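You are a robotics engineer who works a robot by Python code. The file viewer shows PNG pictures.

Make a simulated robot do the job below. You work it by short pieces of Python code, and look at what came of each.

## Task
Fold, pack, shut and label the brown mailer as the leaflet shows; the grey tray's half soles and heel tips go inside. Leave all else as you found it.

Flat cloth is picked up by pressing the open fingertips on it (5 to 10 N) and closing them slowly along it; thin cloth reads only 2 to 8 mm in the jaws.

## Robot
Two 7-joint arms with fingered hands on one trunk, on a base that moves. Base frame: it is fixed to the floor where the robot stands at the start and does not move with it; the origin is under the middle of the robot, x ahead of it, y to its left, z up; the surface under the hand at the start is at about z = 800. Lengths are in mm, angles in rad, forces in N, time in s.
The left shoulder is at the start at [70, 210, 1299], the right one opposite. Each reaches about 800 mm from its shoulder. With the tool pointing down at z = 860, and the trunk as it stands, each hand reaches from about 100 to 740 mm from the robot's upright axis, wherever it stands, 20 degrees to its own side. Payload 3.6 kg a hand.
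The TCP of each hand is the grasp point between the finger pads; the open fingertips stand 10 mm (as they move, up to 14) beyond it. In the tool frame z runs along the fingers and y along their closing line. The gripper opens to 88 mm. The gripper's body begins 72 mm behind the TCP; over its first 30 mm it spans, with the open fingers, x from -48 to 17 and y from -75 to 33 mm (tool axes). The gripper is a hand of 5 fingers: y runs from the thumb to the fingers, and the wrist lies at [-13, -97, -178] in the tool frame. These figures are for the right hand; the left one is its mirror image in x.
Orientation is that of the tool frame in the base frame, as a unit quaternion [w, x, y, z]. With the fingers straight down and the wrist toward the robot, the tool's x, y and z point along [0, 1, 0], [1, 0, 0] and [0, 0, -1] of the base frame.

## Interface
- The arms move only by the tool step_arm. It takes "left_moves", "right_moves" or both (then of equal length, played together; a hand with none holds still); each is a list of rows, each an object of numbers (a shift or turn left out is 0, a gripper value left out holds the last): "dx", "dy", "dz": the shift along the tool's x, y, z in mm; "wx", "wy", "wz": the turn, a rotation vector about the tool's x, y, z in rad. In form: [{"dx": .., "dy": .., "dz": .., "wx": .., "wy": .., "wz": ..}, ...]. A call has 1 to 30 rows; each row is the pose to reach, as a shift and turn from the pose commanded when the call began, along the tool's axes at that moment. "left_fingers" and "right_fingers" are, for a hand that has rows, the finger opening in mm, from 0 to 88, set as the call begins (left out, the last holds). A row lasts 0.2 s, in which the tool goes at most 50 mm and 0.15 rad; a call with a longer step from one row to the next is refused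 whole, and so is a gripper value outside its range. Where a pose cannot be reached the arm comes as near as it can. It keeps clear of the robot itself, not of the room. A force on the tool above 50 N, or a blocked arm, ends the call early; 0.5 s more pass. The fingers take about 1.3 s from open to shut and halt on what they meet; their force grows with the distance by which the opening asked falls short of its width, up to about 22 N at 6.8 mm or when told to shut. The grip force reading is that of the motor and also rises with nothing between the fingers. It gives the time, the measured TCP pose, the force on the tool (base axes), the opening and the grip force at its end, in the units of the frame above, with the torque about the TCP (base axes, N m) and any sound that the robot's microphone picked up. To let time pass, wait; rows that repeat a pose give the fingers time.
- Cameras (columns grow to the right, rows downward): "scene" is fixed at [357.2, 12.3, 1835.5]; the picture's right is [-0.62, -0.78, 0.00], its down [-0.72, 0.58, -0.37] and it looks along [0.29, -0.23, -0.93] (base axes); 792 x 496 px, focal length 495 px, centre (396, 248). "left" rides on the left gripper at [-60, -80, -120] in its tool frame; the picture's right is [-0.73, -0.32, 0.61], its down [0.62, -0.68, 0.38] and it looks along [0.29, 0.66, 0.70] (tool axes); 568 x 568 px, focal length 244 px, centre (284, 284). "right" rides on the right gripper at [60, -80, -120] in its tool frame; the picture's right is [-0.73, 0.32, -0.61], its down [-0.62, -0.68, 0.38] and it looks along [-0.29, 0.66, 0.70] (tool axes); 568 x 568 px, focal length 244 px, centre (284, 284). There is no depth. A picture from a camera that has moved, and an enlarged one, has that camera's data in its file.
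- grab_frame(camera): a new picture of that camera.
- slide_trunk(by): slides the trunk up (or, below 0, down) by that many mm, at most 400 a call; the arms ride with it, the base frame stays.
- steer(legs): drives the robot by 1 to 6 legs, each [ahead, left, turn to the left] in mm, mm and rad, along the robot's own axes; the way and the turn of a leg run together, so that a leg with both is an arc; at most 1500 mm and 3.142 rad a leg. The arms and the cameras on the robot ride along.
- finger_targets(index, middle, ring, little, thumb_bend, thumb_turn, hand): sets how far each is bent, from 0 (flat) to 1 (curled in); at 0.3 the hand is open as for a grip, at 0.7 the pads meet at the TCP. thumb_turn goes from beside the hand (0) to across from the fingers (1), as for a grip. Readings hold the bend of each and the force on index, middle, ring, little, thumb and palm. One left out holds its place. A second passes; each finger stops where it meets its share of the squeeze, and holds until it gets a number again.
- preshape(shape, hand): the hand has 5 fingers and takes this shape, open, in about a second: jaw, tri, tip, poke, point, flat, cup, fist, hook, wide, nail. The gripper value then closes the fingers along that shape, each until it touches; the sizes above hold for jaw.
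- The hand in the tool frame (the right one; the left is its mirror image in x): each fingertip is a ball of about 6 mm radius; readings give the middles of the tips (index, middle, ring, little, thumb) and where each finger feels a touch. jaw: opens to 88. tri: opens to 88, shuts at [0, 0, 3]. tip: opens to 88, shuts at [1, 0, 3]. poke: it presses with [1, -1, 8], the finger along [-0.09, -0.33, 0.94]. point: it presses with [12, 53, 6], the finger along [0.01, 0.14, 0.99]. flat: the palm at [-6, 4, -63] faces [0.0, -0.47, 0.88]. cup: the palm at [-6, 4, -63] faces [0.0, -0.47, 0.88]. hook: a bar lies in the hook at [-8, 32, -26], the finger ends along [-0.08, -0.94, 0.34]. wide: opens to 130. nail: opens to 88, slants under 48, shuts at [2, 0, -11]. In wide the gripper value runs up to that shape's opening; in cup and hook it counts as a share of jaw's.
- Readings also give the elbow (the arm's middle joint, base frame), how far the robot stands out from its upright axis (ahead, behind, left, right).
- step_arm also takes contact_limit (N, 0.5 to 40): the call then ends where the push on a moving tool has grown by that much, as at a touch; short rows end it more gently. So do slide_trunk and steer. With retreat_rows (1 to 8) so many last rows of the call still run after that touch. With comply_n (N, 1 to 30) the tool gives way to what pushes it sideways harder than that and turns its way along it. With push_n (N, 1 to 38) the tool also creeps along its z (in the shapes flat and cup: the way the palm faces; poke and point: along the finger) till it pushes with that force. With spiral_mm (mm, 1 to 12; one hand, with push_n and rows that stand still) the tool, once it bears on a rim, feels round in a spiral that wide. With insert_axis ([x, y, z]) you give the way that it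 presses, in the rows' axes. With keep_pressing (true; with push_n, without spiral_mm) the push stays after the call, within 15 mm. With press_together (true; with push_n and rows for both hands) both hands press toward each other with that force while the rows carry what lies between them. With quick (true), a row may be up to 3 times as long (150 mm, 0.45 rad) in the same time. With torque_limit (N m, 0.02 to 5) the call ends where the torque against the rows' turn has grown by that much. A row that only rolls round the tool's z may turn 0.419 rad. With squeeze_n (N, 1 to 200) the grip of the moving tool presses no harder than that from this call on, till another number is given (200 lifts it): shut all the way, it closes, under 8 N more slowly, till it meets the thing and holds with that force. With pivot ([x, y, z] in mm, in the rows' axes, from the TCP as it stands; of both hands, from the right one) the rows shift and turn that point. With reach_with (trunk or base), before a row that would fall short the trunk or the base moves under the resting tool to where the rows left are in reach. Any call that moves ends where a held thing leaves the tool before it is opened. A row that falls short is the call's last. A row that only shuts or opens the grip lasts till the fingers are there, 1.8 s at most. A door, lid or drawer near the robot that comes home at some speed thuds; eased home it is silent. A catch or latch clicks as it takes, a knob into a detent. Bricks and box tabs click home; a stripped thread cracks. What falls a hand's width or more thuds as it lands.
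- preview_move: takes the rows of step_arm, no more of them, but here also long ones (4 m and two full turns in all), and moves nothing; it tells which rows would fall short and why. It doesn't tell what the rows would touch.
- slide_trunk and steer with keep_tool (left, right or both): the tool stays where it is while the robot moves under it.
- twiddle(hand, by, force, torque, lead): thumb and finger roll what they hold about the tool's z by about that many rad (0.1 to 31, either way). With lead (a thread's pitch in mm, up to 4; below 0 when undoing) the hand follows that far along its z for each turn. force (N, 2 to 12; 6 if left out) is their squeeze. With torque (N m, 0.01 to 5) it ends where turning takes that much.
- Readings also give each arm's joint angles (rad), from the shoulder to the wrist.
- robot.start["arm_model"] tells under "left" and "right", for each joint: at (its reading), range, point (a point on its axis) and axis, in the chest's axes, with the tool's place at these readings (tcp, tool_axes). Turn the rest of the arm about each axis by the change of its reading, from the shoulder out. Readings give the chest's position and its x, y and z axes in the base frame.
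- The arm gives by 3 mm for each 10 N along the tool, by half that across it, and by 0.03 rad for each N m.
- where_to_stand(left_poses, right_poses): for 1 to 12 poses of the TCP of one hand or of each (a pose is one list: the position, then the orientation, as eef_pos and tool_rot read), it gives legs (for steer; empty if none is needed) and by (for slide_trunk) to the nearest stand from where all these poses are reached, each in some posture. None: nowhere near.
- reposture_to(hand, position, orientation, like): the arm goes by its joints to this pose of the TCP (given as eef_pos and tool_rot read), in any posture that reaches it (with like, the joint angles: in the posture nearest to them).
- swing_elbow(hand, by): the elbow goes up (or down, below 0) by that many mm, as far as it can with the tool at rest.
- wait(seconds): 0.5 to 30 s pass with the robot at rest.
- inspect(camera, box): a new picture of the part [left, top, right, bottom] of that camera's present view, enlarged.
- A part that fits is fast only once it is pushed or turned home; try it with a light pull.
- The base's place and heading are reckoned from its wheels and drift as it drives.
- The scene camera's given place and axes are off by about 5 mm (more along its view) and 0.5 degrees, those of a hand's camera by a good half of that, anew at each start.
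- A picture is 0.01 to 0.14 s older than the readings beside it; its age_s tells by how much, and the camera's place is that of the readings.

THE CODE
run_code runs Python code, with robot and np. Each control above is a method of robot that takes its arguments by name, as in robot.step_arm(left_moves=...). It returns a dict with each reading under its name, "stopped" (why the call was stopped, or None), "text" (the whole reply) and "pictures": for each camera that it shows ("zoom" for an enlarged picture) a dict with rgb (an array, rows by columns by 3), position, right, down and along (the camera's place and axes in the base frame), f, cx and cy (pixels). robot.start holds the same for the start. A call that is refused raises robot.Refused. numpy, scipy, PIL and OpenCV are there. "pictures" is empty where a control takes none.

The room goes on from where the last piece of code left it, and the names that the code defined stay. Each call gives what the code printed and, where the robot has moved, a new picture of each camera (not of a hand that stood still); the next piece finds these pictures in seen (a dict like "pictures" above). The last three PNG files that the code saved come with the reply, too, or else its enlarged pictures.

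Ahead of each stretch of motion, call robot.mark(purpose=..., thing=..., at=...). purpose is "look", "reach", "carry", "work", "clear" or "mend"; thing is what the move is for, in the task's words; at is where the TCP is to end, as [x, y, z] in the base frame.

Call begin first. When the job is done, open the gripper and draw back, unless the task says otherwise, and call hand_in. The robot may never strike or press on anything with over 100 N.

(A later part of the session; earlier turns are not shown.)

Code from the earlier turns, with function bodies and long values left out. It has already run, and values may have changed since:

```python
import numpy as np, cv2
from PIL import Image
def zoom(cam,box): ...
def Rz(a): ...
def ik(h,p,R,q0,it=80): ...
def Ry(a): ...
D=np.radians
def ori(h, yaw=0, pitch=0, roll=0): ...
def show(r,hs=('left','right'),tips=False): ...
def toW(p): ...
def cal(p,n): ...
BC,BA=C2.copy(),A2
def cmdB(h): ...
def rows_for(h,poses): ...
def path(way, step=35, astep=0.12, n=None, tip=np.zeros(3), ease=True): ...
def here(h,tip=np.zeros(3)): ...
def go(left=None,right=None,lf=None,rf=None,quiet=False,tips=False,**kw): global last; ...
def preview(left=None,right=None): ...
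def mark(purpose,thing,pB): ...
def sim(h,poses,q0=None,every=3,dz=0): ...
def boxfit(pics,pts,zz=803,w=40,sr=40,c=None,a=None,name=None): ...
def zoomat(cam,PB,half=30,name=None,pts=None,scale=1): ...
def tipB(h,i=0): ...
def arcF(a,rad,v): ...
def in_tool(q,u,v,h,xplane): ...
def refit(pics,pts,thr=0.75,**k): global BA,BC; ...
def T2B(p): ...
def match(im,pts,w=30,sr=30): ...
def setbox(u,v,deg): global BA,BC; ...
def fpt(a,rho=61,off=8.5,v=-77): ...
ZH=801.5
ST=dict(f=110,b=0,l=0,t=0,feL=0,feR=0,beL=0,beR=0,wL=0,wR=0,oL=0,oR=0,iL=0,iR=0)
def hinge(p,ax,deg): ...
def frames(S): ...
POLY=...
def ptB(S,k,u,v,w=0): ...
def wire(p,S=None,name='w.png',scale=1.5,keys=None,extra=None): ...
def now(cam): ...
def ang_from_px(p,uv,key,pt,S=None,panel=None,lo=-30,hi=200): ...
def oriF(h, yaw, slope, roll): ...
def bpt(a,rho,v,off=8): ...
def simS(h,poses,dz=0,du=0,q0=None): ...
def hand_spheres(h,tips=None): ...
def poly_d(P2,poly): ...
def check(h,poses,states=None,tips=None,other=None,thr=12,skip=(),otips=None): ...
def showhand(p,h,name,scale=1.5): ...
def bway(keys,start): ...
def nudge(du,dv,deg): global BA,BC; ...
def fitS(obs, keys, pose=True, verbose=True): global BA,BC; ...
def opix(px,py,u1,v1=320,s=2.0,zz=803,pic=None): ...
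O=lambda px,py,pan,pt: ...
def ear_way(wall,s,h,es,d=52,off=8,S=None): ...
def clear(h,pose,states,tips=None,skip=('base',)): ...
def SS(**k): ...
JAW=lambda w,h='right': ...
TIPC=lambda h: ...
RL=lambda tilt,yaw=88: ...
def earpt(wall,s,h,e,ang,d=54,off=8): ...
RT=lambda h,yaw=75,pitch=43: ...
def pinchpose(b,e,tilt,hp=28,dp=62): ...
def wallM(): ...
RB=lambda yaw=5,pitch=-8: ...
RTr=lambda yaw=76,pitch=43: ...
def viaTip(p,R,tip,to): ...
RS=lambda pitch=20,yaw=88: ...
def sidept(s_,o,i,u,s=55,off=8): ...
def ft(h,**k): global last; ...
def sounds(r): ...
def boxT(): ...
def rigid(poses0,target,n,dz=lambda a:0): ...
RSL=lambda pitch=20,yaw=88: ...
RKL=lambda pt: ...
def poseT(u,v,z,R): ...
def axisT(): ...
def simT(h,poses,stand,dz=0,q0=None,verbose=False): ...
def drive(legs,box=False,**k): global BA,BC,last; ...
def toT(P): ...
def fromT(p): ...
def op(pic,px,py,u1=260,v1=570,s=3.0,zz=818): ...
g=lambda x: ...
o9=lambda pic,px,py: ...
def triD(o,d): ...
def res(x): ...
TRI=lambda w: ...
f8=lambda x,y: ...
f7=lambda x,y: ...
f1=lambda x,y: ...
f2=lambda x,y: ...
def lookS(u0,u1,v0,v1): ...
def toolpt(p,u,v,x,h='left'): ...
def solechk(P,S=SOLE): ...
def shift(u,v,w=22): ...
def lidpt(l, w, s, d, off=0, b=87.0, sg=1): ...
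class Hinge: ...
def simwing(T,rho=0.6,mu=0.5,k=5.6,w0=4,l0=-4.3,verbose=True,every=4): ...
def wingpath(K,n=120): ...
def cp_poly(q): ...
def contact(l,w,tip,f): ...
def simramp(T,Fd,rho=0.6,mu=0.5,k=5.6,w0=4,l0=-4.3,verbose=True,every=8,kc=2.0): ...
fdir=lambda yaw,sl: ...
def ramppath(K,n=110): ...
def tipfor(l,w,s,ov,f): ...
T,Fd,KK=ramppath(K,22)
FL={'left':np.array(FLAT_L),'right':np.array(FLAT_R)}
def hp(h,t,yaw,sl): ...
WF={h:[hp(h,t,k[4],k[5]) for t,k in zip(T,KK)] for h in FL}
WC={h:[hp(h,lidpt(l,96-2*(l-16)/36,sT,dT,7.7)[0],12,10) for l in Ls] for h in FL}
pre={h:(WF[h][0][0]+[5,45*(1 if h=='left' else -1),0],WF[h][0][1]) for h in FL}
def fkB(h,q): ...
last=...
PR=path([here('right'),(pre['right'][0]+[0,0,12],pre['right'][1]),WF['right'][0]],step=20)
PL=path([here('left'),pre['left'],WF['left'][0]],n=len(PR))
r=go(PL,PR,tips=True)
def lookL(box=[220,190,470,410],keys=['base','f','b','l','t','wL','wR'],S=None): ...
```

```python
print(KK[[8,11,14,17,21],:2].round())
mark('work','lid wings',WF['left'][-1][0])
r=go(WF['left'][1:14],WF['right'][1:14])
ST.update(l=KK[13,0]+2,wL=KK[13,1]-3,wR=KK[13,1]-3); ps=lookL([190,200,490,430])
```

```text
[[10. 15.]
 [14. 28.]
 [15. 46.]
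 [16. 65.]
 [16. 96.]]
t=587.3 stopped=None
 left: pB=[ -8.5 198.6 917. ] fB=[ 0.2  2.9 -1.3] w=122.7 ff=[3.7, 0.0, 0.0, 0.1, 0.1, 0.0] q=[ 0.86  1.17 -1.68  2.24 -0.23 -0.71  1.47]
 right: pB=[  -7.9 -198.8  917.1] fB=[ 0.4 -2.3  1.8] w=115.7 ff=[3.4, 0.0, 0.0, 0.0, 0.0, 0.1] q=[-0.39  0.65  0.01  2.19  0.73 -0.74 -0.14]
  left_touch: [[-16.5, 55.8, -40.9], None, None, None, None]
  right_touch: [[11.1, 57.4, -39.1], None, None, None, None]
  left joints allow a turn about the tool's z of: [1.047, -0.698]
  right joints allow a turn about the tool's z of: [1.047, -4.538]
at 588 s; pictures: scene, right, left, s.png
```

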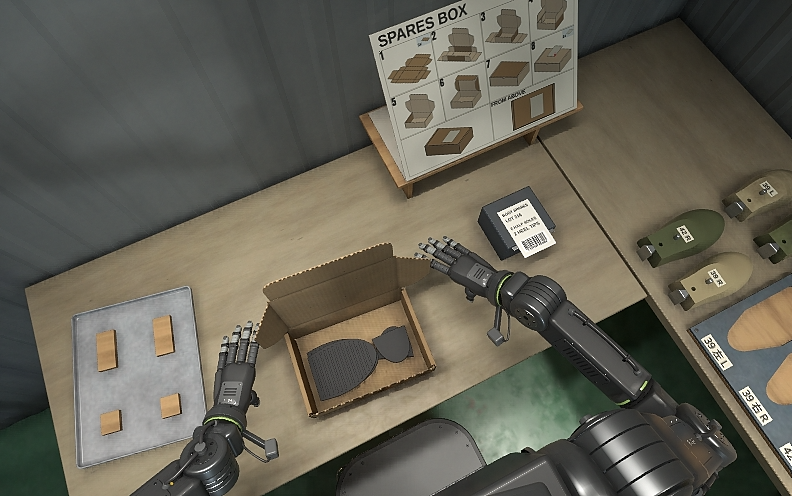

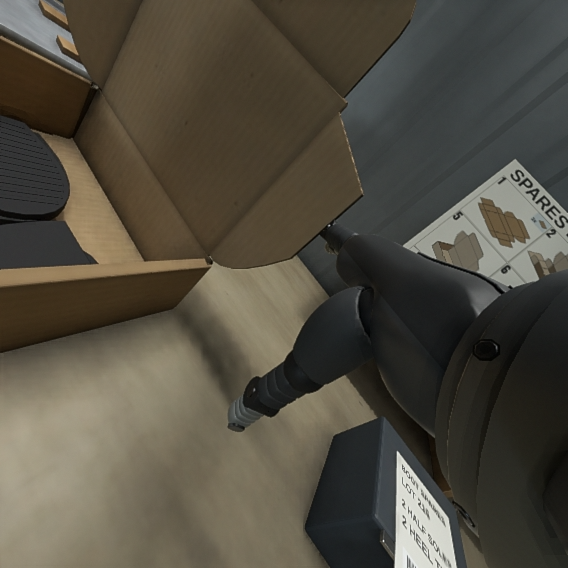

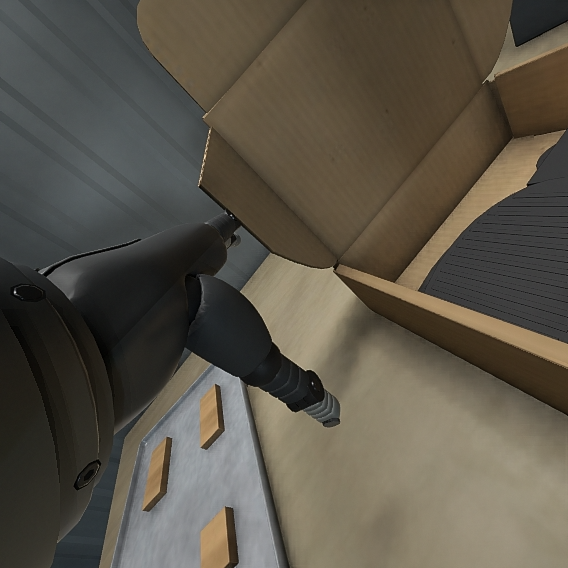

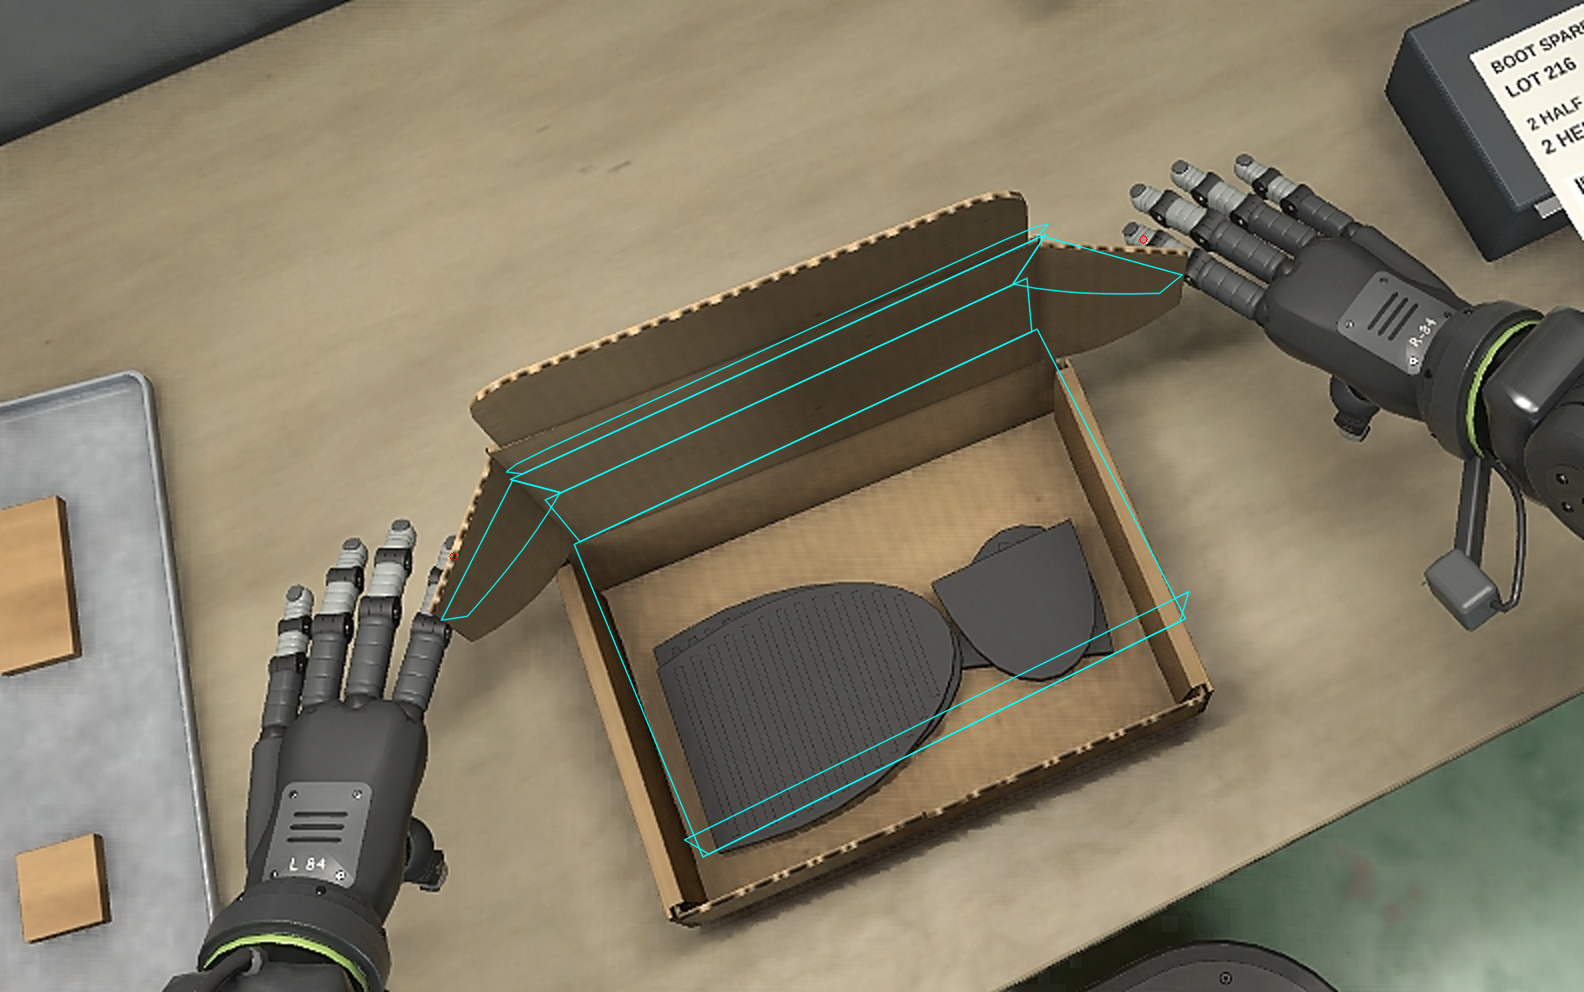

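```python
pl=now('left');pr=now('right'); h=lambda x,y:(x/2,y/2)
obs=[(ps,h(668,912),'oL',(-83,197)),(ps,h(1213,690),'oR',(-83,-197)),(ps,h(606,592),'base',(80,117.9,1.5)),(ps,h(1055,412),'base',(80,-117.9,1.5)),
(ps,h(489,452),'l',(311.7,115)),(ps,h(1040,237),'l',(311.7,-115)),(ps,h(433,612),'wL',(283.5,176)),(ps,h(472,641),'wL',(222,176)),(ps,h(1187,252),'wR',(283.5,-176)),(ps,h(1181,303),'wR',(222,-176)),
(pl,(199,186),'wL',(283.5,176)),(pl,(279,259),'wL',(222,176)),(pl,(204,118),'l',(311.7,115)),(pr,(362,195),'wR',(283.5,-176)),(pr,(297,257),'wR',(222,-176)),(pr,(347,106),'l',(311.7,-115))]
ST.update(l=2,wL=40,wR=25); fitS(obs,['b','l','wL','wR'])
show(last,tips=True); ps=lookL([190,200,490,430]); wire(pl,name='l.png',scale=1.8,keys=['base','b','l','wL','oL']); wire(pr,name='r.png',scale=1.8,keys=['base','b','l','wR','oR'])
```

```text
box in table frame [-52.2  -2.9] -3.64
{'b': 88.2, 'l': 0.5, 'wL': 44.8, 'wR': 17.5} res mm [2.4 1.4 2.1 1.3 0.7 0.6 1.1 1.1 0.3 0.2 2.6 3.5 0.8 2.3 5.1 0.9]
t=587.3 stopped=None
 left: pB=[ 12.8 190.5 917. ] fB=[ 0.   2.9 -1.3] w=122.7 ff=[3.7, 0.0, 0.0, 0.1, 0.1, 0.0] q=[ 0.86  1.17 -1.68  2.24 -0.23 -0.71  1.47]
   tipsB=[(73.0, 150.6, 965.8), (89.6, 169.9, 961.0), (89.6, 189.1, 961.6), (77.5, 212.5, 967.4), (-31.6, 208.8, 899.7)]
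 right: pB=[  38.6 -206.   917.1] fB=[ 0.5 -2.2  1.8] w=115.7 ff=[3.4, 0.0, 0.0, 0.0, 0.0, 0.1] q=[-0.39  0.65  0.01  2.19  0.73 -0.74 -0.14]
   tipsB=[(95.5, -167.1, 957.8), (112.3, -175.0, 959.9), (115.2, -194.8, 962.6), (106.2, -219.8, 967.3), (-3.0, -229.5, 900.2)]
  left_touch: [[-16.5, 55.8, -40.9], None, None, None, None]
  right_touch: [[11.1, 57.4, -39.1], None, None, None, None]
  left joints allow a turn about the tool's z of: [1.047, -0.698]
  right joints allow a turn about the tool's z of: [1.047, -4.538]
at 590 s; pictures: s.png, l.png, r.png
```

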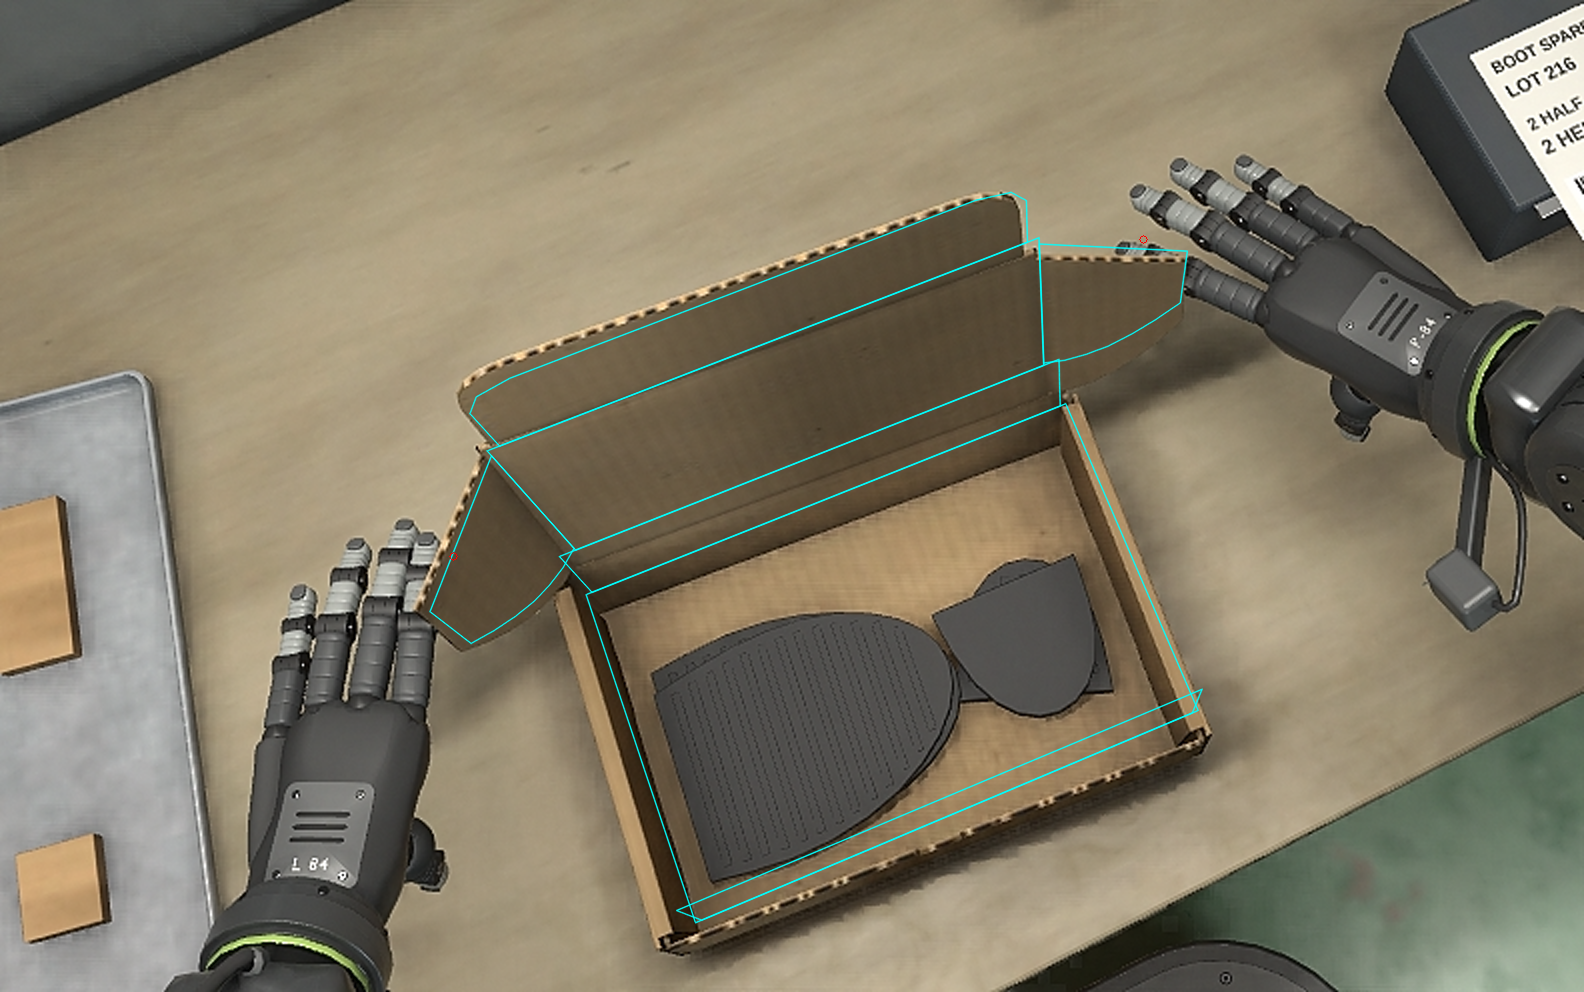

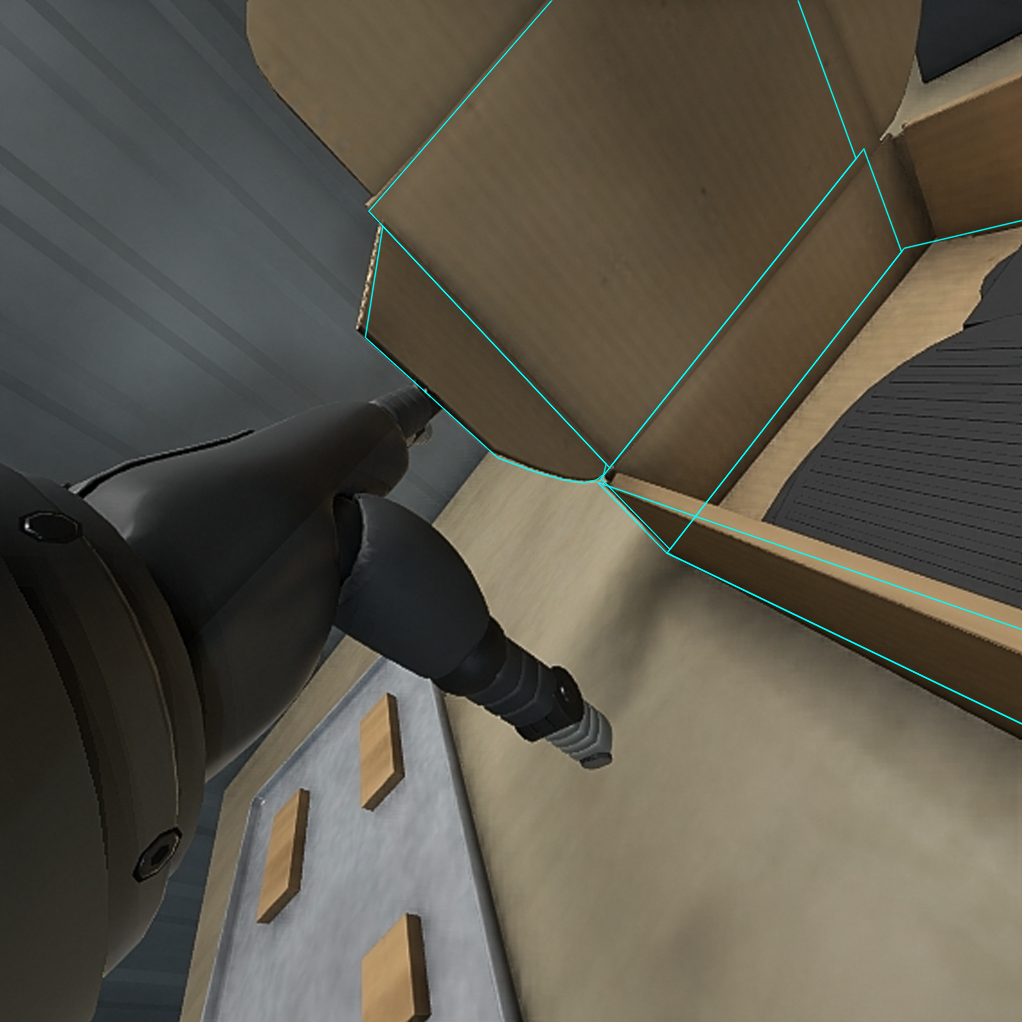

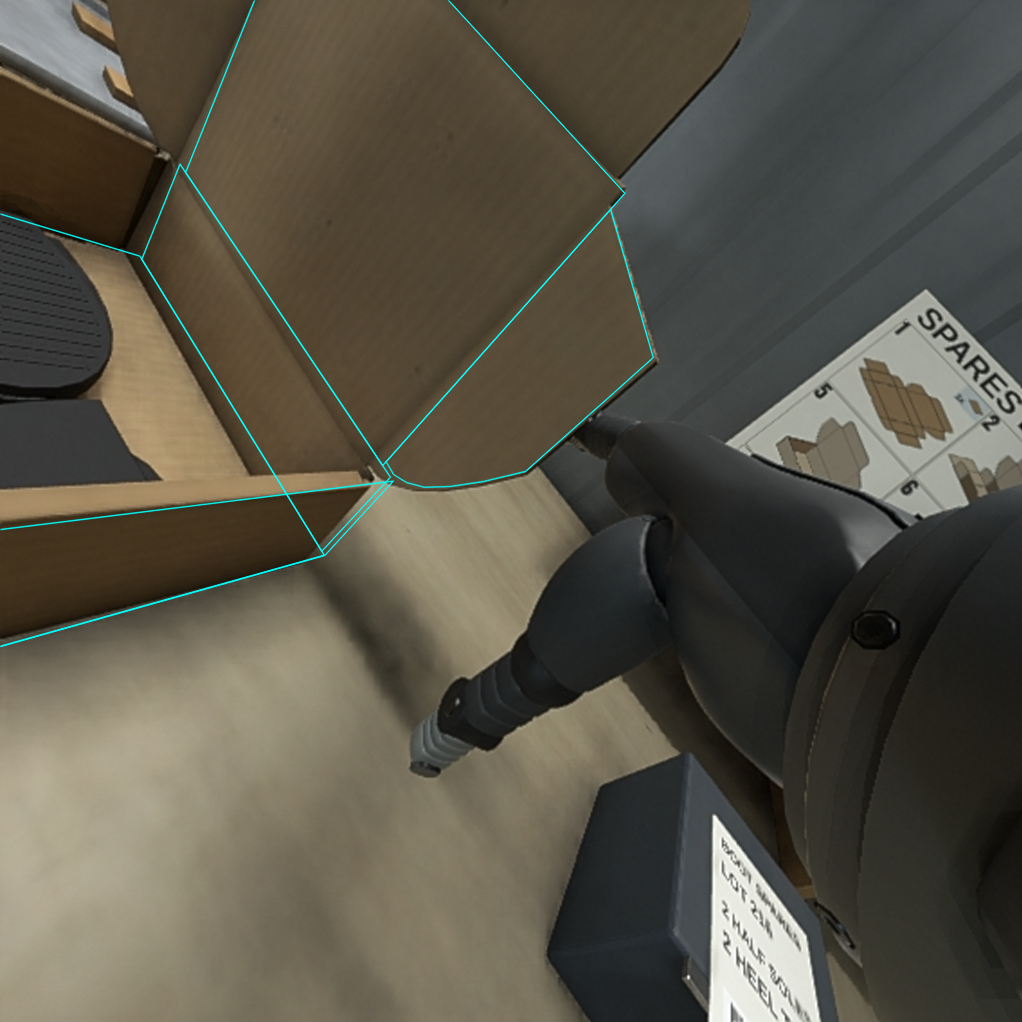

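```python
last=robot.wait(seconds=0.5); show(last,tips=True)
for h in('left','right'): print(last[h+'_fingertips'],last[h+'_bend'])
ps=cal(zoom('scene',[190,200,490,430]),'scene'); Image.fromarray(cv2.resize(ps['rgb'],None,fx=2,fy=2,interpolation=cv2.INTER_CUBIC)).save('s.png')
zr=cal(zoom('scene',[395,225,475,290]),'scene'); Image.fromarray(zr['rgb']).save('a.png')
zl=cal(zoom('scene',[205,310,295,380]),'scene'); Image.fromarray(zl['rgb']).save('b.png')
```

```text
t=592.8 stopped=None
 left: pB=[ 13.8 189.5 918. ] fB=[-0.   0.4 -0.5] w=126.0 ff=[1.3, 0.0, 0.0, 0.0, 0.1, 0.0] q=[ 0.87  1.17 -1.68  2.24 -0.23 -0.71  1.46]
   tipsB=[(80.9, 158.5, 971.2), (90.5, 167.7, 961.7), (90.6, 187.0, 962.4), (78.8, 210.5, 968.5), (-30.4, 208.4, 900.9)]
 right: pB=[  39.  -206.1  916.6] fB=[ 0.2 -0.9 -0.6] w=122.5 ff=[1.0, 0.0, 0.0, 0.0, 0.0, 0.0] q=[-0.38  0.65  0.01  2.19  0.73 -0.74 -0.14]
   tipsB=[(93.3, -156.9, 965.3), (112.6, -174.6, 959.1), (116.1, -194.8, 963.3), (106.7, -219.3, 966.7), (-2.6, -229.9, 899.9)]
  left_mean force: [0.35, 1.23, -0.87]
  left_touch: [[-11.3, 52.6, -48.7], None, None, None, None]
  right_mean force: [0.22, -2.44, -0.2]
  right_touch: [[18.0, 46.9, -53.4], None, None, None, None]
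[[-2.9, 86.7, -27.7], [9.4, 88.8, -17.1], [27.2, 82.1, -20.1], [44.3, 65.0, -32.1], [0.4, -51.0, 1.4]] [0.0, 0.0, 0.0, 0.0, 0.29, 0.99]
[[15.9, 83.1, -24.2], [-9.0, 88.8, -15.9], [-28.3, 83.5, -22.1], [-44.9, 65.2, -31.7], [-0.1, -50.7, 1.1]] [0.0, 0.0, 0.0, 0.0, 0.29, 1.0]
at 594 s; pictures: scene, s.png, a.png, b.png
```

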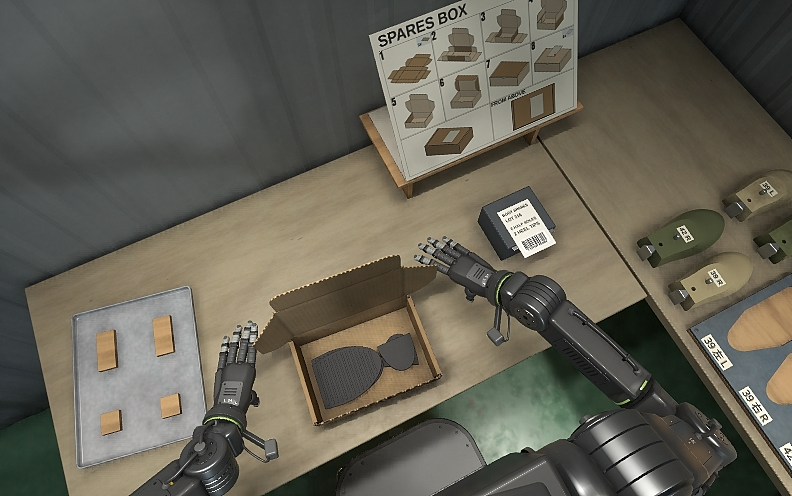

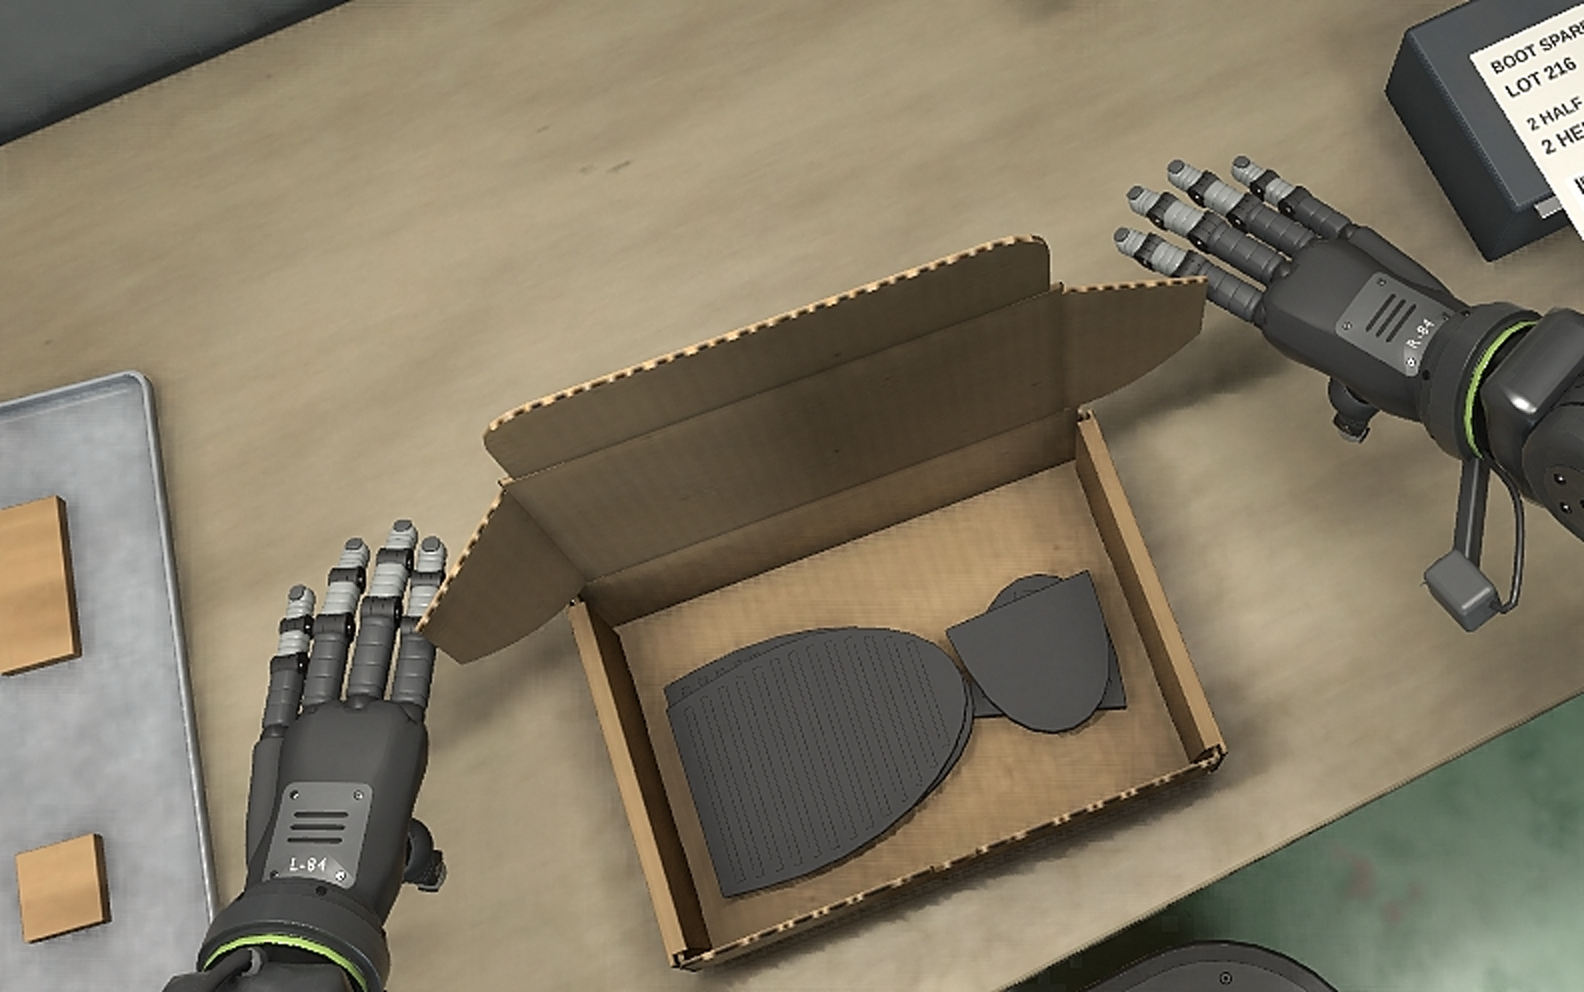

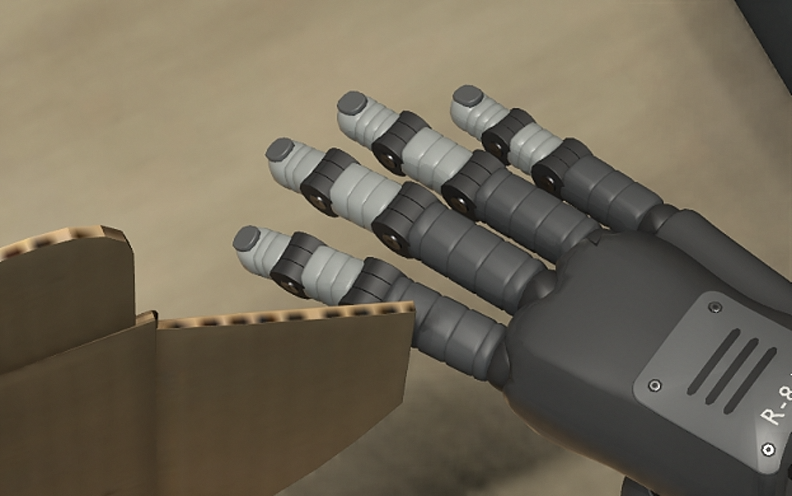

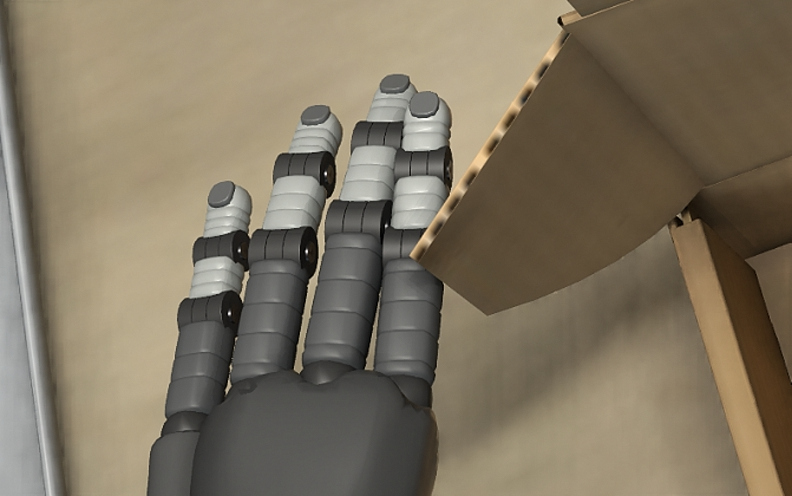

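```python
ps=cal(zoom('scene',[190,200,490,430]),'scene'); Image.fromarray(cv2.resize(ps['rgb'],None,fx=2,fy=2,interpolation=cv2.INTER_CUBIC)).save('s.png')
def oriL(h,yaw,pitch,lean): return Ry(-D(lean))@ori(h,yaw,pitch)
def TRIh(w,h): return np.array([[6.6,6+w/2,3],[-8,6+w/2,3.4],[-21,-6,-45],[-31,-7,-50],[0,-6-w/2,2]])*[1 if h=='right' else -1,1,1]
def wingpt(S,h,s,d,off): 
    sg=1 if h=='left' else -1; return ptB(S,'wL' if sg>0 else 'wR',152.2+s,sg*(115+d),-off)
def clr(h,pose,S,tips):
    nm,C,Rr=hand_spheres(h,tips); p,R=pose; X=p+C@R.T; F=frames(S); out={}
    for key in('l','t','wL' if h=='left' else 'wR','oL' if h=='left' else 'oR','b','f'):
        Y=(np.c_[X,np.ones(len(X))]@np.linalg.inv(F[key]).T)[:,:3]; pd=poly_d(Y[:,:2],POLY[key]); dz=Y[:,2]-ZH
        d=np.hypot(pd,dz)-1.5-Rr
        for i,n in enumerate(nm):
            grp='thumb' if n=='thumb' else ('thumbtip' if n=='thumb tip' else ('fing' if n.split()[0] in('index','middle','ring','little') else 'body'))
            dd=d[i]
            if grp=='fing' and key in('l','t') and pd[i]==0 and dz[i]<0: dd=-abs(dz[i])-1.5-Rr[i]
            if grp not in out or dd<out[grp][0]: out[grp]=(round(float(dd),1),n,key)
    return out
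S0=SS(l=0,wL=8,wR=8); res=[]
qL=np.array(last['left_joint angles'])
for shape in('jaw','tri'):
  for w_ in(50,70,88):
    tips=JAW(w_,'left') if shape=='jaw' else TRIh(w_,'left')
    for yaw in(90,100,110,120):
      for pitch in(0,15,30,45):
        for lean in(0,20,40,60):
            R=oriL('left',yaw,pitch,lean); pose=(wingpt(S0,'left',108,50,8.5)-R@tips[4],R); c=clr('left',pose,S0,tips)
            if c['thumb'][0]>-1.5 and c['body'][0]>6 and 0<c['fing'][0]<16: res.append((shape,w_,yaw,pitch,lean,pose,c))
print(len(res))
Rc=np.array(last['chest axes']).T; pc=np.array(last['chest position'])
for shape,w_,yaw,pitch,lean,pose,c in res:
    q=qL
    for p,R in path([here('left'),pose],ease=False): q,e1,e2,pts=ik('left',Rc.T@(toW(p)-pc),Rc.T@Rz(BA)@R,q,25)
    print(shape,w_,yaw,pitch,lean,'fing',c['fing'],'thumb',c['thumb'][0],'body',c['body'][0],'ik',round(e1,1),round(e2,2),q.round(2))
```

```text
54
jaw 50 90 45 40 fing (4.8, 'ring tip', 'wL') thumb 3.6 body 34.6 ik 0.0 0.0 [ 0.5   0.85 -0.77  1.59 -0.69  1.05  0.81]
jaw 50 100 45 40 fing (8.7, 'ring tip', 'wL') thumb 4.7 body 34.3 ik 0.0 0.0 [ 0.76  0.9  -1.07  1.54 -0.63  1.09  0.77]
jaw 50 110 30 40 fing (5.9, 'little tip', 'l') thumb 2.2 body 34.0 ik 0.0 0.0 [ 1.18  0.98 -1.58  1.73 -0.73  0.79  0.91]
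jaw 50 110 45 20 fing (0.5, 'ring tip', 'wL') thumb 10.6 body 33.4 ik 0.0 0.0 [ 1.13  0.78 -1.5   1.28 -0.42  1.33  0.96]
jaw 50 110 45 40 fing (11.2, 'little tip', 'l') thumb 5.8 body 33.9 ik 0.0 0.0 [ 1.    0.89 -1.34  1.49 -0.6   1.16  0.75]
jaw 50 120 15 40 fing (7.9, 'little tip', 'l') thumb -0.8 body 27.6 ik 0.0 0.0 [ 1.83  0.78 -2.38  1.89 -0.6   0.38  0.91]
jaw 50 120 30 40 fing (13.3, 'little tip', 'l') thumb 3.0 body 33.5 ik 0.0 0.0 [ 1.25  0.92 -1.6   1.69 -0.84  0.93  0.95]
jaw 50 120 45 40 fing (15.8, 'little tip', 'wL') thumb 6.9 body 33.5 ik 0.0 0.0 [ 1.17  0.84 -1.52  1.44 -0.62  1.24  0.75]
jaw 70 90 45 40 fing (10.1, 'little tip', 't') thumb 1.6 body 39.0 ik 0.0 0.0 [ 0.49  0.86 -0.77  1.63 -0.7   1.02  0.83]
jaw 70 100 30 40 fing (7.2, 'little tip', 't') thumb -0.8 body 37.8 ik 0.0 0.0 [ 1.11  1.02 -1.54  1.8  -0.63  0.64  0.86]
jaw 70 100 45 40 fing (14.7, 'little tip', 't') thumb 2.6 body 38.9 ik 0.0 0.0 [ 0.76  0.91 -1.07  1.59 -0.63  1.06  0.79]
jaw 70 120 15 20 fing (0.7, 'little', 't') thumb 3.9 body 8.0 ik 0.0 0.0 [ 1.45  0.81 -1.8   1.67 -0.89  0.94  1.34]
jaw 70 120 30 20 fing (5.7, 'little', 't') thumb 7.2 body 24.1 ik 0.0 0.0 [ 1.3   0.79 -1.65  1.47 -0.66  1.18  1.12]
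jaw 70 120 45 20 fing (5.7, 'little', 't') thumb 10.3 body 37.6 ik 0.0 0.0 [ 1.33  0.7  -1.79  1.23 -0.32  1.41  0.87]
jaw 88 90 45 40 fing (15.7, 'little tip', 't') thumb -0.9 body 43.9 ik 0.0 0.0 [ 0.49  0.86 -0.77  1.67 -0.7   0.99  0.85]
jaw 88 110 30 20 fing (0.3, 'little', 't') thumb 4.1 body 22.2 ik 0.0 0.0 [ 1.27  0.86 -1.63  1.58 -0.62  1.    1.17]
jaw 88 110 45 20 fing (2.3, 'little', 't') thumb 6.8 body 41.8 ik 0.0 0.0 [ 1.13  0.8  -1.49  1.37 -0.44  1.27  1.  ]
jaw 88 120 30 20 fing (3.8, 'little', 't') thumb 4.8 body 18.0 ik 0.0 0.0 [ 1.3   0.79 -1.65  1.51 -0.67  1.16  1.14]
jaw 88 120 45 20 fing (7.8, 'little', 't') thumb 8.0 body 37.1 ik 0.0 0.0 [ 1.24  0.72 -1.62  1.28 -0.43  1.41  0.96]
tri 50 90 30 40 fing (4.6, 'middle tip', 'l') thumb 0.1 body 34.9 ik 0.0 0.0 [ 0.83  1.04 -1.27  1.81 -0.62  0.59  0.85]
tri 50 90 45 40 fing (12.3, 'middle tip', 'wL') thumb 3.6 body 34.6 ik 0.0 0.0 [ 0.5   0.85 -0.77  1.59 -0.69  1.05  0.81]
tri 50 100 30 20 fing (3.3, 'middle tip', 'l') thumb 6.4 body 32.7 ik 0.0 0.0 [ 1.23  0.92 -1.63  1.6  -0.53  0.87  1.12]
tri 50 100 30 40 fing (10.4, 'ring', 'wL') thumb 1.1 body 34.5 ik 0.0 0.0 [ 1.07  1.02 -1.5   1.77 -0.63  0.67  0.85]
tri 50 100 45 20 fing (5.7, 'middle tip', 'wL') thumb 8.8 body 33.1 ik 0.0 0.0 [ 0.98  0.85 -1.34  1.39 -0.44  1.18  1.  ]
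tri 50 110 15 40 fing (6.2, 'little', 'wL') thumb -1.2 body 28.8 ik 0.0 0.0 [ 1.88  0.77 -2.5   1.92  0.01  0.26  0.41]
tri 50 110 30 0 fing (1.9, 'middle', 't') thumb 12.8 body 33.8 ik 0.0 0.0 [ 1.29  0.7  -1.68  1.23 -0.46  1.31  1.3 ]
tri 50 110 30 20 fing (2.2, 'ring', 'wL') thumb 8.0 body 32.6 ik 0.0 0.0 [ 1.24  0.85 -1.6   1.51 -0.62  1.05  1.13]
tri 50 110 30 40 fing (11.3, 'ring', 'wL') thumb 2.2 body 34.0 ik 0.0 0.0 [ 1.18  0.98 -1.58  1.73 -0.73  0.79  0.91]
tri 50 110 45 20 fing (12.7, 'ring', 'wL') thumb 10.6 body 33.4 ik 0.0 0.0 [ 1.13  0.78 -1.5   1.28 -0.42  1.33  0.96]
tri 50 110 45 40 fing (15.5, 'ring', 'wL') thumb 5.8 body 33.9 ik 0.0 0.0 [ 1.    0.89 -1.34  1.49 -0.6   1.16  0.75]
tri 50 120 15 40 fing (10.4, 'little', 'wL') thumb -0.8 body 27.6 ik 0.0 0.0 [ 1.83  0.78 -2.38  1.89 -0.6   0.38  0.91]
tri 50 120 30 0 fing (1.3, 'ring', 'wL') thumb 14.0 body 34.0 ik 1.8 0.01 [ 1.59  0.5  -2.3   1.12 -0.    1.41  0.95]
tri 50 120 30 20 fing (4.2, 'ring', 'wL') thumb 9.1 body 31.8 ik 0.0 0.0 [ 1.3   0.78 -1.65  1.43 -0.65  1.21  1.09]
tri 50 120 30 40 fing (13.3, 'ring', 'wL') thumb 3.0 body 33.5 ik 0.0 0.0 [ 1.25  0.92 -1.6   1.69 -0.84  0.93  0.95]
tri 50 120 45 0 fing (6.4, 'middle tip', 'wL') thumb 15.7 body 38.1 ik 12.4 0.19 [ 1.52  0.64 -2.18  1.15  0.04  1.41  0.96]
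tri 50 120 45 20 fing (11.4, 'ring', 'wL') thumb 12.0 body 33.8 ik 0.2 0.0 [ 1.53  0.61 -2.21  1.17 -0.01  1.41  0.66]
tri 50 120 45 40 fing (15.1, 'ring', 'wL') thumb 6.9 body 33.5 ik 0.0 0.0 [ 1.17  0.84 -1.52  1.44 -0.62  1.24  0.75]
tri 70 90 45 20 fing (4.4, 'middle tip', 't') thumb 5.6 body 37.4 ik 0.0 0.0 [ 0.81  0.9  -1.15  1.53 -0.46  1.    1.04]
tri 70 100 30 20 fing (0.6, 'ring', 'l') thumb 5.0 body 34.9 ik 0.0 0.0 [ 1.25  0.92 -1.66  1.63 -0.52  0.84  1.14]
tri 70 100 30 40 fing (14.9, 'ring', 'wL') thumb -0.8 body 37.8 ik 0.0 0.0 [ 1.11  1.02 -1.54  1.8  -0.63  0.64  0.86]
tri 70 100 45 20 fing (14.1, 'middle tip', 't') thumb 7.3 body 37.4 ik 0.0 0.0 [ 0.99  0.86 -1.34  1.43 -0.44  1.15  1.01]
tri 70 110 30 0 fing (0.6, 'ring', 'l') thumb 11.6 body 35.4 ik 0.0 0.0 [ 1.29  0.7  -1.68  1.27 -0.46  1.28  1.32]
tri 70 110 30 20 fing (3.8, 'ring', 'l') thumb 6.3 body 29.3 ik 0.0 0.0 [ 1.26  0.86 -1.62  1.55 -0.62  1.02  1.15]
tri 70 110 45 0 fing (2.1, 'middle', 't') thumb 13.2 body 40.3 ik 2.1 0.03 [ 1.42  0.64 -2.06  1.13  0.06  1.41  1.01]
tri 70 120 30 20 fing (3.7, 'little', 't') thumb 7.2 body 24.1 ik 0.0 0.0 [ 1.3   0.79 -1.65  1.47 -0.66  1.18  1.12]
tri 70 120 45 0 fing (11.3, 'middle', 't') thumb 14.6 body 40.8 ik 18.1 0.2 [ 1.43  0.69 -1.98  1.16 -0.11  1.41  1.06]
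tri 70 120 45 20 fing (15.8, 'ring', 'wL') thumb 10.3 body 37.6 ik 0.0 0.0 [ 1.33  0.7  -1.79  1.23 -0.32  1.41  0.87]
tri 88 90 45 20 fing (8.8, 'middle tip', 't') thumb 3.6 body 42.0 ik 0.0 0.0 [ 0.83  0.91 -1.17  1.57 -0.45  0.97  1.05]
tri 88 100 45 20 fing (13.1, 'ring', 't') thumb 5.3 body 41.9 ik 0.0 0.0 [ 1.    0.87 -1.35  1.47 -0.44  1.12  1.03]
tri 88 110 45 0 fing (3.5, 'middle', 't') thumb 11.7 body 43.5 ik 2.4 0.01 [ 1.39  0.64 -1.97  1.14 -0.    1.41  1.06]
tri 88 110 45 20 fing (13.8, 'ring', 't') thumb 6.8 body 41.8 ik 0.0 0.0 [ 1.13  0.8  -1.49  1.37 -0.44  1.27  1.  ]
tri 88 120 30 20 fing (3.5, 'little', 't') thumb 4.8 body 18.0 ik 0.0 0.0 [ 1.3   0.79 -1.65  1.51 -0.67  1.16  1.14]
tri 88 120 45 0 fing (8.3, 'ring', 't') thumb 13.0 body 43.8 ik 10.1 0.16 [ 1.41  0.68 -1.92  1.19 -0.14  1.41  1.1 ]
tri 88 120 45 20 fing (11.6, 'little', 't') thumb 8.0 body 37.1 ik 0.0 0.0 [ 1.24  0.72 -1.62  1.28 -0.43  1.41  0.96]
at 594 s; pictures: s.png
```

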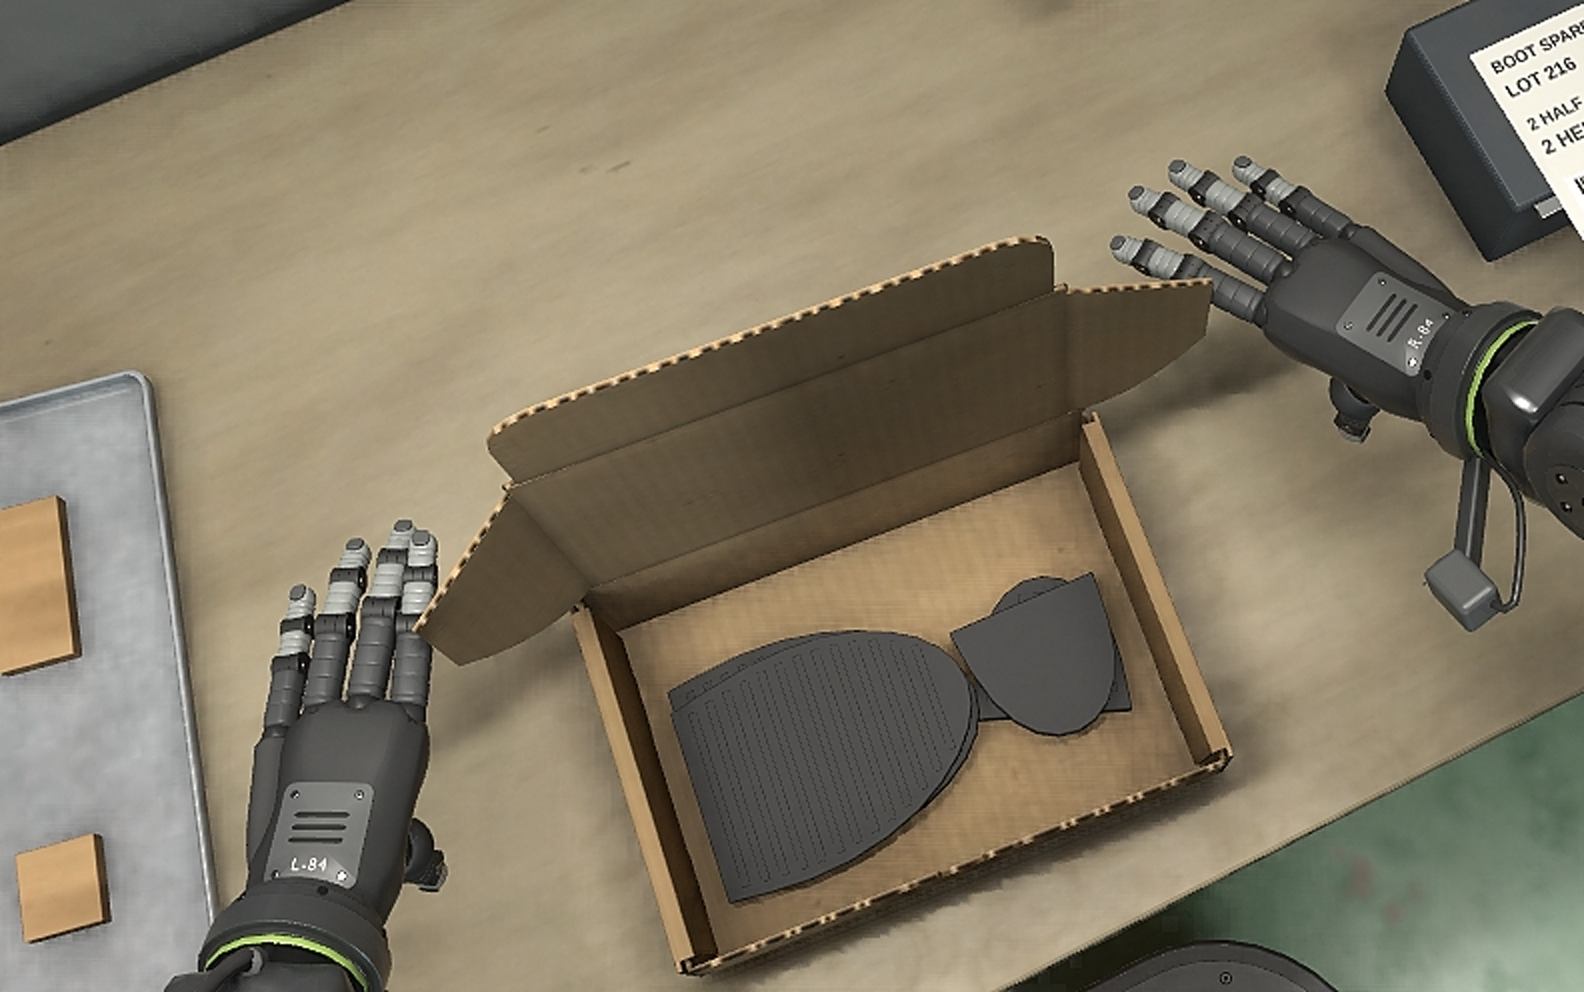

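```python
hh=lambda x,y:(x/2,y/2)
def obsS(ps,fl,fr,bl,br,ll,lr,wl1,wl2,wr1,wr2):
    o=[(fl,'oL',(-83,197,-1)),(fr,'oR',(-83,-197,-1)),(bl,'base',(80,117.9,1.5)),(br,'base',(80,-117.9,1.5)),(ll,'l',(311.7,115)),(lr,'l',(311.7,-115)),(wl1,'wL',(283.5,176)),(wl2,'wL',(222,176)),(wr1,'wR',(283.5,-176)),(wr2,'wR',(222,-176))]
    return [(ps,hh(*a),k,p) for a,k,p in o if a is not None]
ST['b']=88
fitS(obsS(ps,(680,965),(1233,757),(622,631),(1080,463),(506,487),(1065,286),(415,629),(459,665),(1212,281),(1204,337)),['l','wL','wR'])
O0=(110,30,40); O1=(90,0,25)
def Rmix(h,a): return oriL(h,*[x+(y-x)*a for x,y in zip(O0,O1)])
def thumbfit(h,S,R,s,d,tips,gap=0):
    # slide along the wing's normal till the thumb just touches
    p0=wingpt(S,h,s,d,0); n=wingpt(S,h,s,d,1)-p0; off=8.5
    for _ in range(4):
        c=clr(h,(p0+n*off-R@tips[4],R),S,tips); off+=gap-min(c['thumb'][0],c['thumbtip'][0])
    pose=(p0+n*off-R@tips[4],R); return pose,clr(h,pose,S,tips)
tp=JAW(50,'left')
for w,d in((4,50),(12,50),(20,50),(30,50),(40,50),(50,50),(60,49)):
    S=SS(wL=w); out=[]
    for a in(0,0.2,0.4,0.6,0.8,1):
        pose,c=thumbfit('left',S,Rmix('left',a),106,d,tp); out.append((a,c['fing'][0],c['fing'][1][:3]+c['fing'][2],c['body'][0]))
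    print(w,out)
```

```text
box in table frame [-77.6  -0.9] -5.46
{'l': -1.4, 'wL': 32.0, 'wR': 7.8} res mm [2.2 1.1 0.9 0.5 0.5 0.8 0.2 0.1 0.4 1.1]
4 [(0, 3.6, 'litl', 32.5), (0.2, -4.0, 'litl', 31.0), (0.4, -12.7, 'litl', 28.3), (0.6, -21.7, 'litl', 22.1), (0.8, -30.5, 'litl', 15.1), (1, -38.9, 'litl', 9.1)]
12 [(0, 10.7, 'litl', 33.0), (0.2, 3.0, 'litl', 32.1), (0.4, -5.1, 'litl', 30.3), (0.6, -13.6, 'litl', 25.4), (0.8, -22.3, 'litl', 17.7), (1, -30.9, 'litl', 10.2)]
20 [(0, 17.7, 'litl', 33.2), (0.2, 10.1, 'litl', 32.7), (0.4, 1.9, 'litl', 31.5), (0.6, -6.6, 'litl', 28.4), (0.8, -15.2, 'litl', 20.5), (1, -23.7, 'litl', 12.2)]
30 [(0, 25.8, 'litwL', 32.9), (0.2, 18.6, 'litl', 33.0), (0.4, 10.4, 'litl', 32.4), (0.6, 2.0, 'litl', 30.9), (0.8, -6.7, 'litl', 24.2), (1, -15.2, 'litl', 15.5)]
40 [(0, 32.2, 'litwL', 32.6), (0.2, 26.6, 'litl', 32.7), (0.4, 18.4, 'litl', 32.8), (0.6, 9.9, 'litl', 32.0), (0.8, 1.3, 'litl', 28.0), (1, -7.2, 'litl', 19.3)]
50 [(0, 35.2, 'midwL', 32.6), (0.2, 33.8, 'litl', 32.5), (0.4, 25.6, 'litl', 32.4), (0.6, 17.2, 'litl', 32.5), (0.8, 8.5, 'litl', 31.5), (1, 0.0, 'litl', 23.5)]
60 [(0, 34.2, 'midwL', 32.4), (0.2, 34.7, 'midwL', 32.1), (0.4, 31.0, 'litl', 31.7), (0.6, 22.5, 'litl', 31.7), (0.8, 13.9, 'litl', 32.0), (1, 5.4, 'litl', 26.8)]
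at 594 s; pictures: none, as the robot has not moved
```

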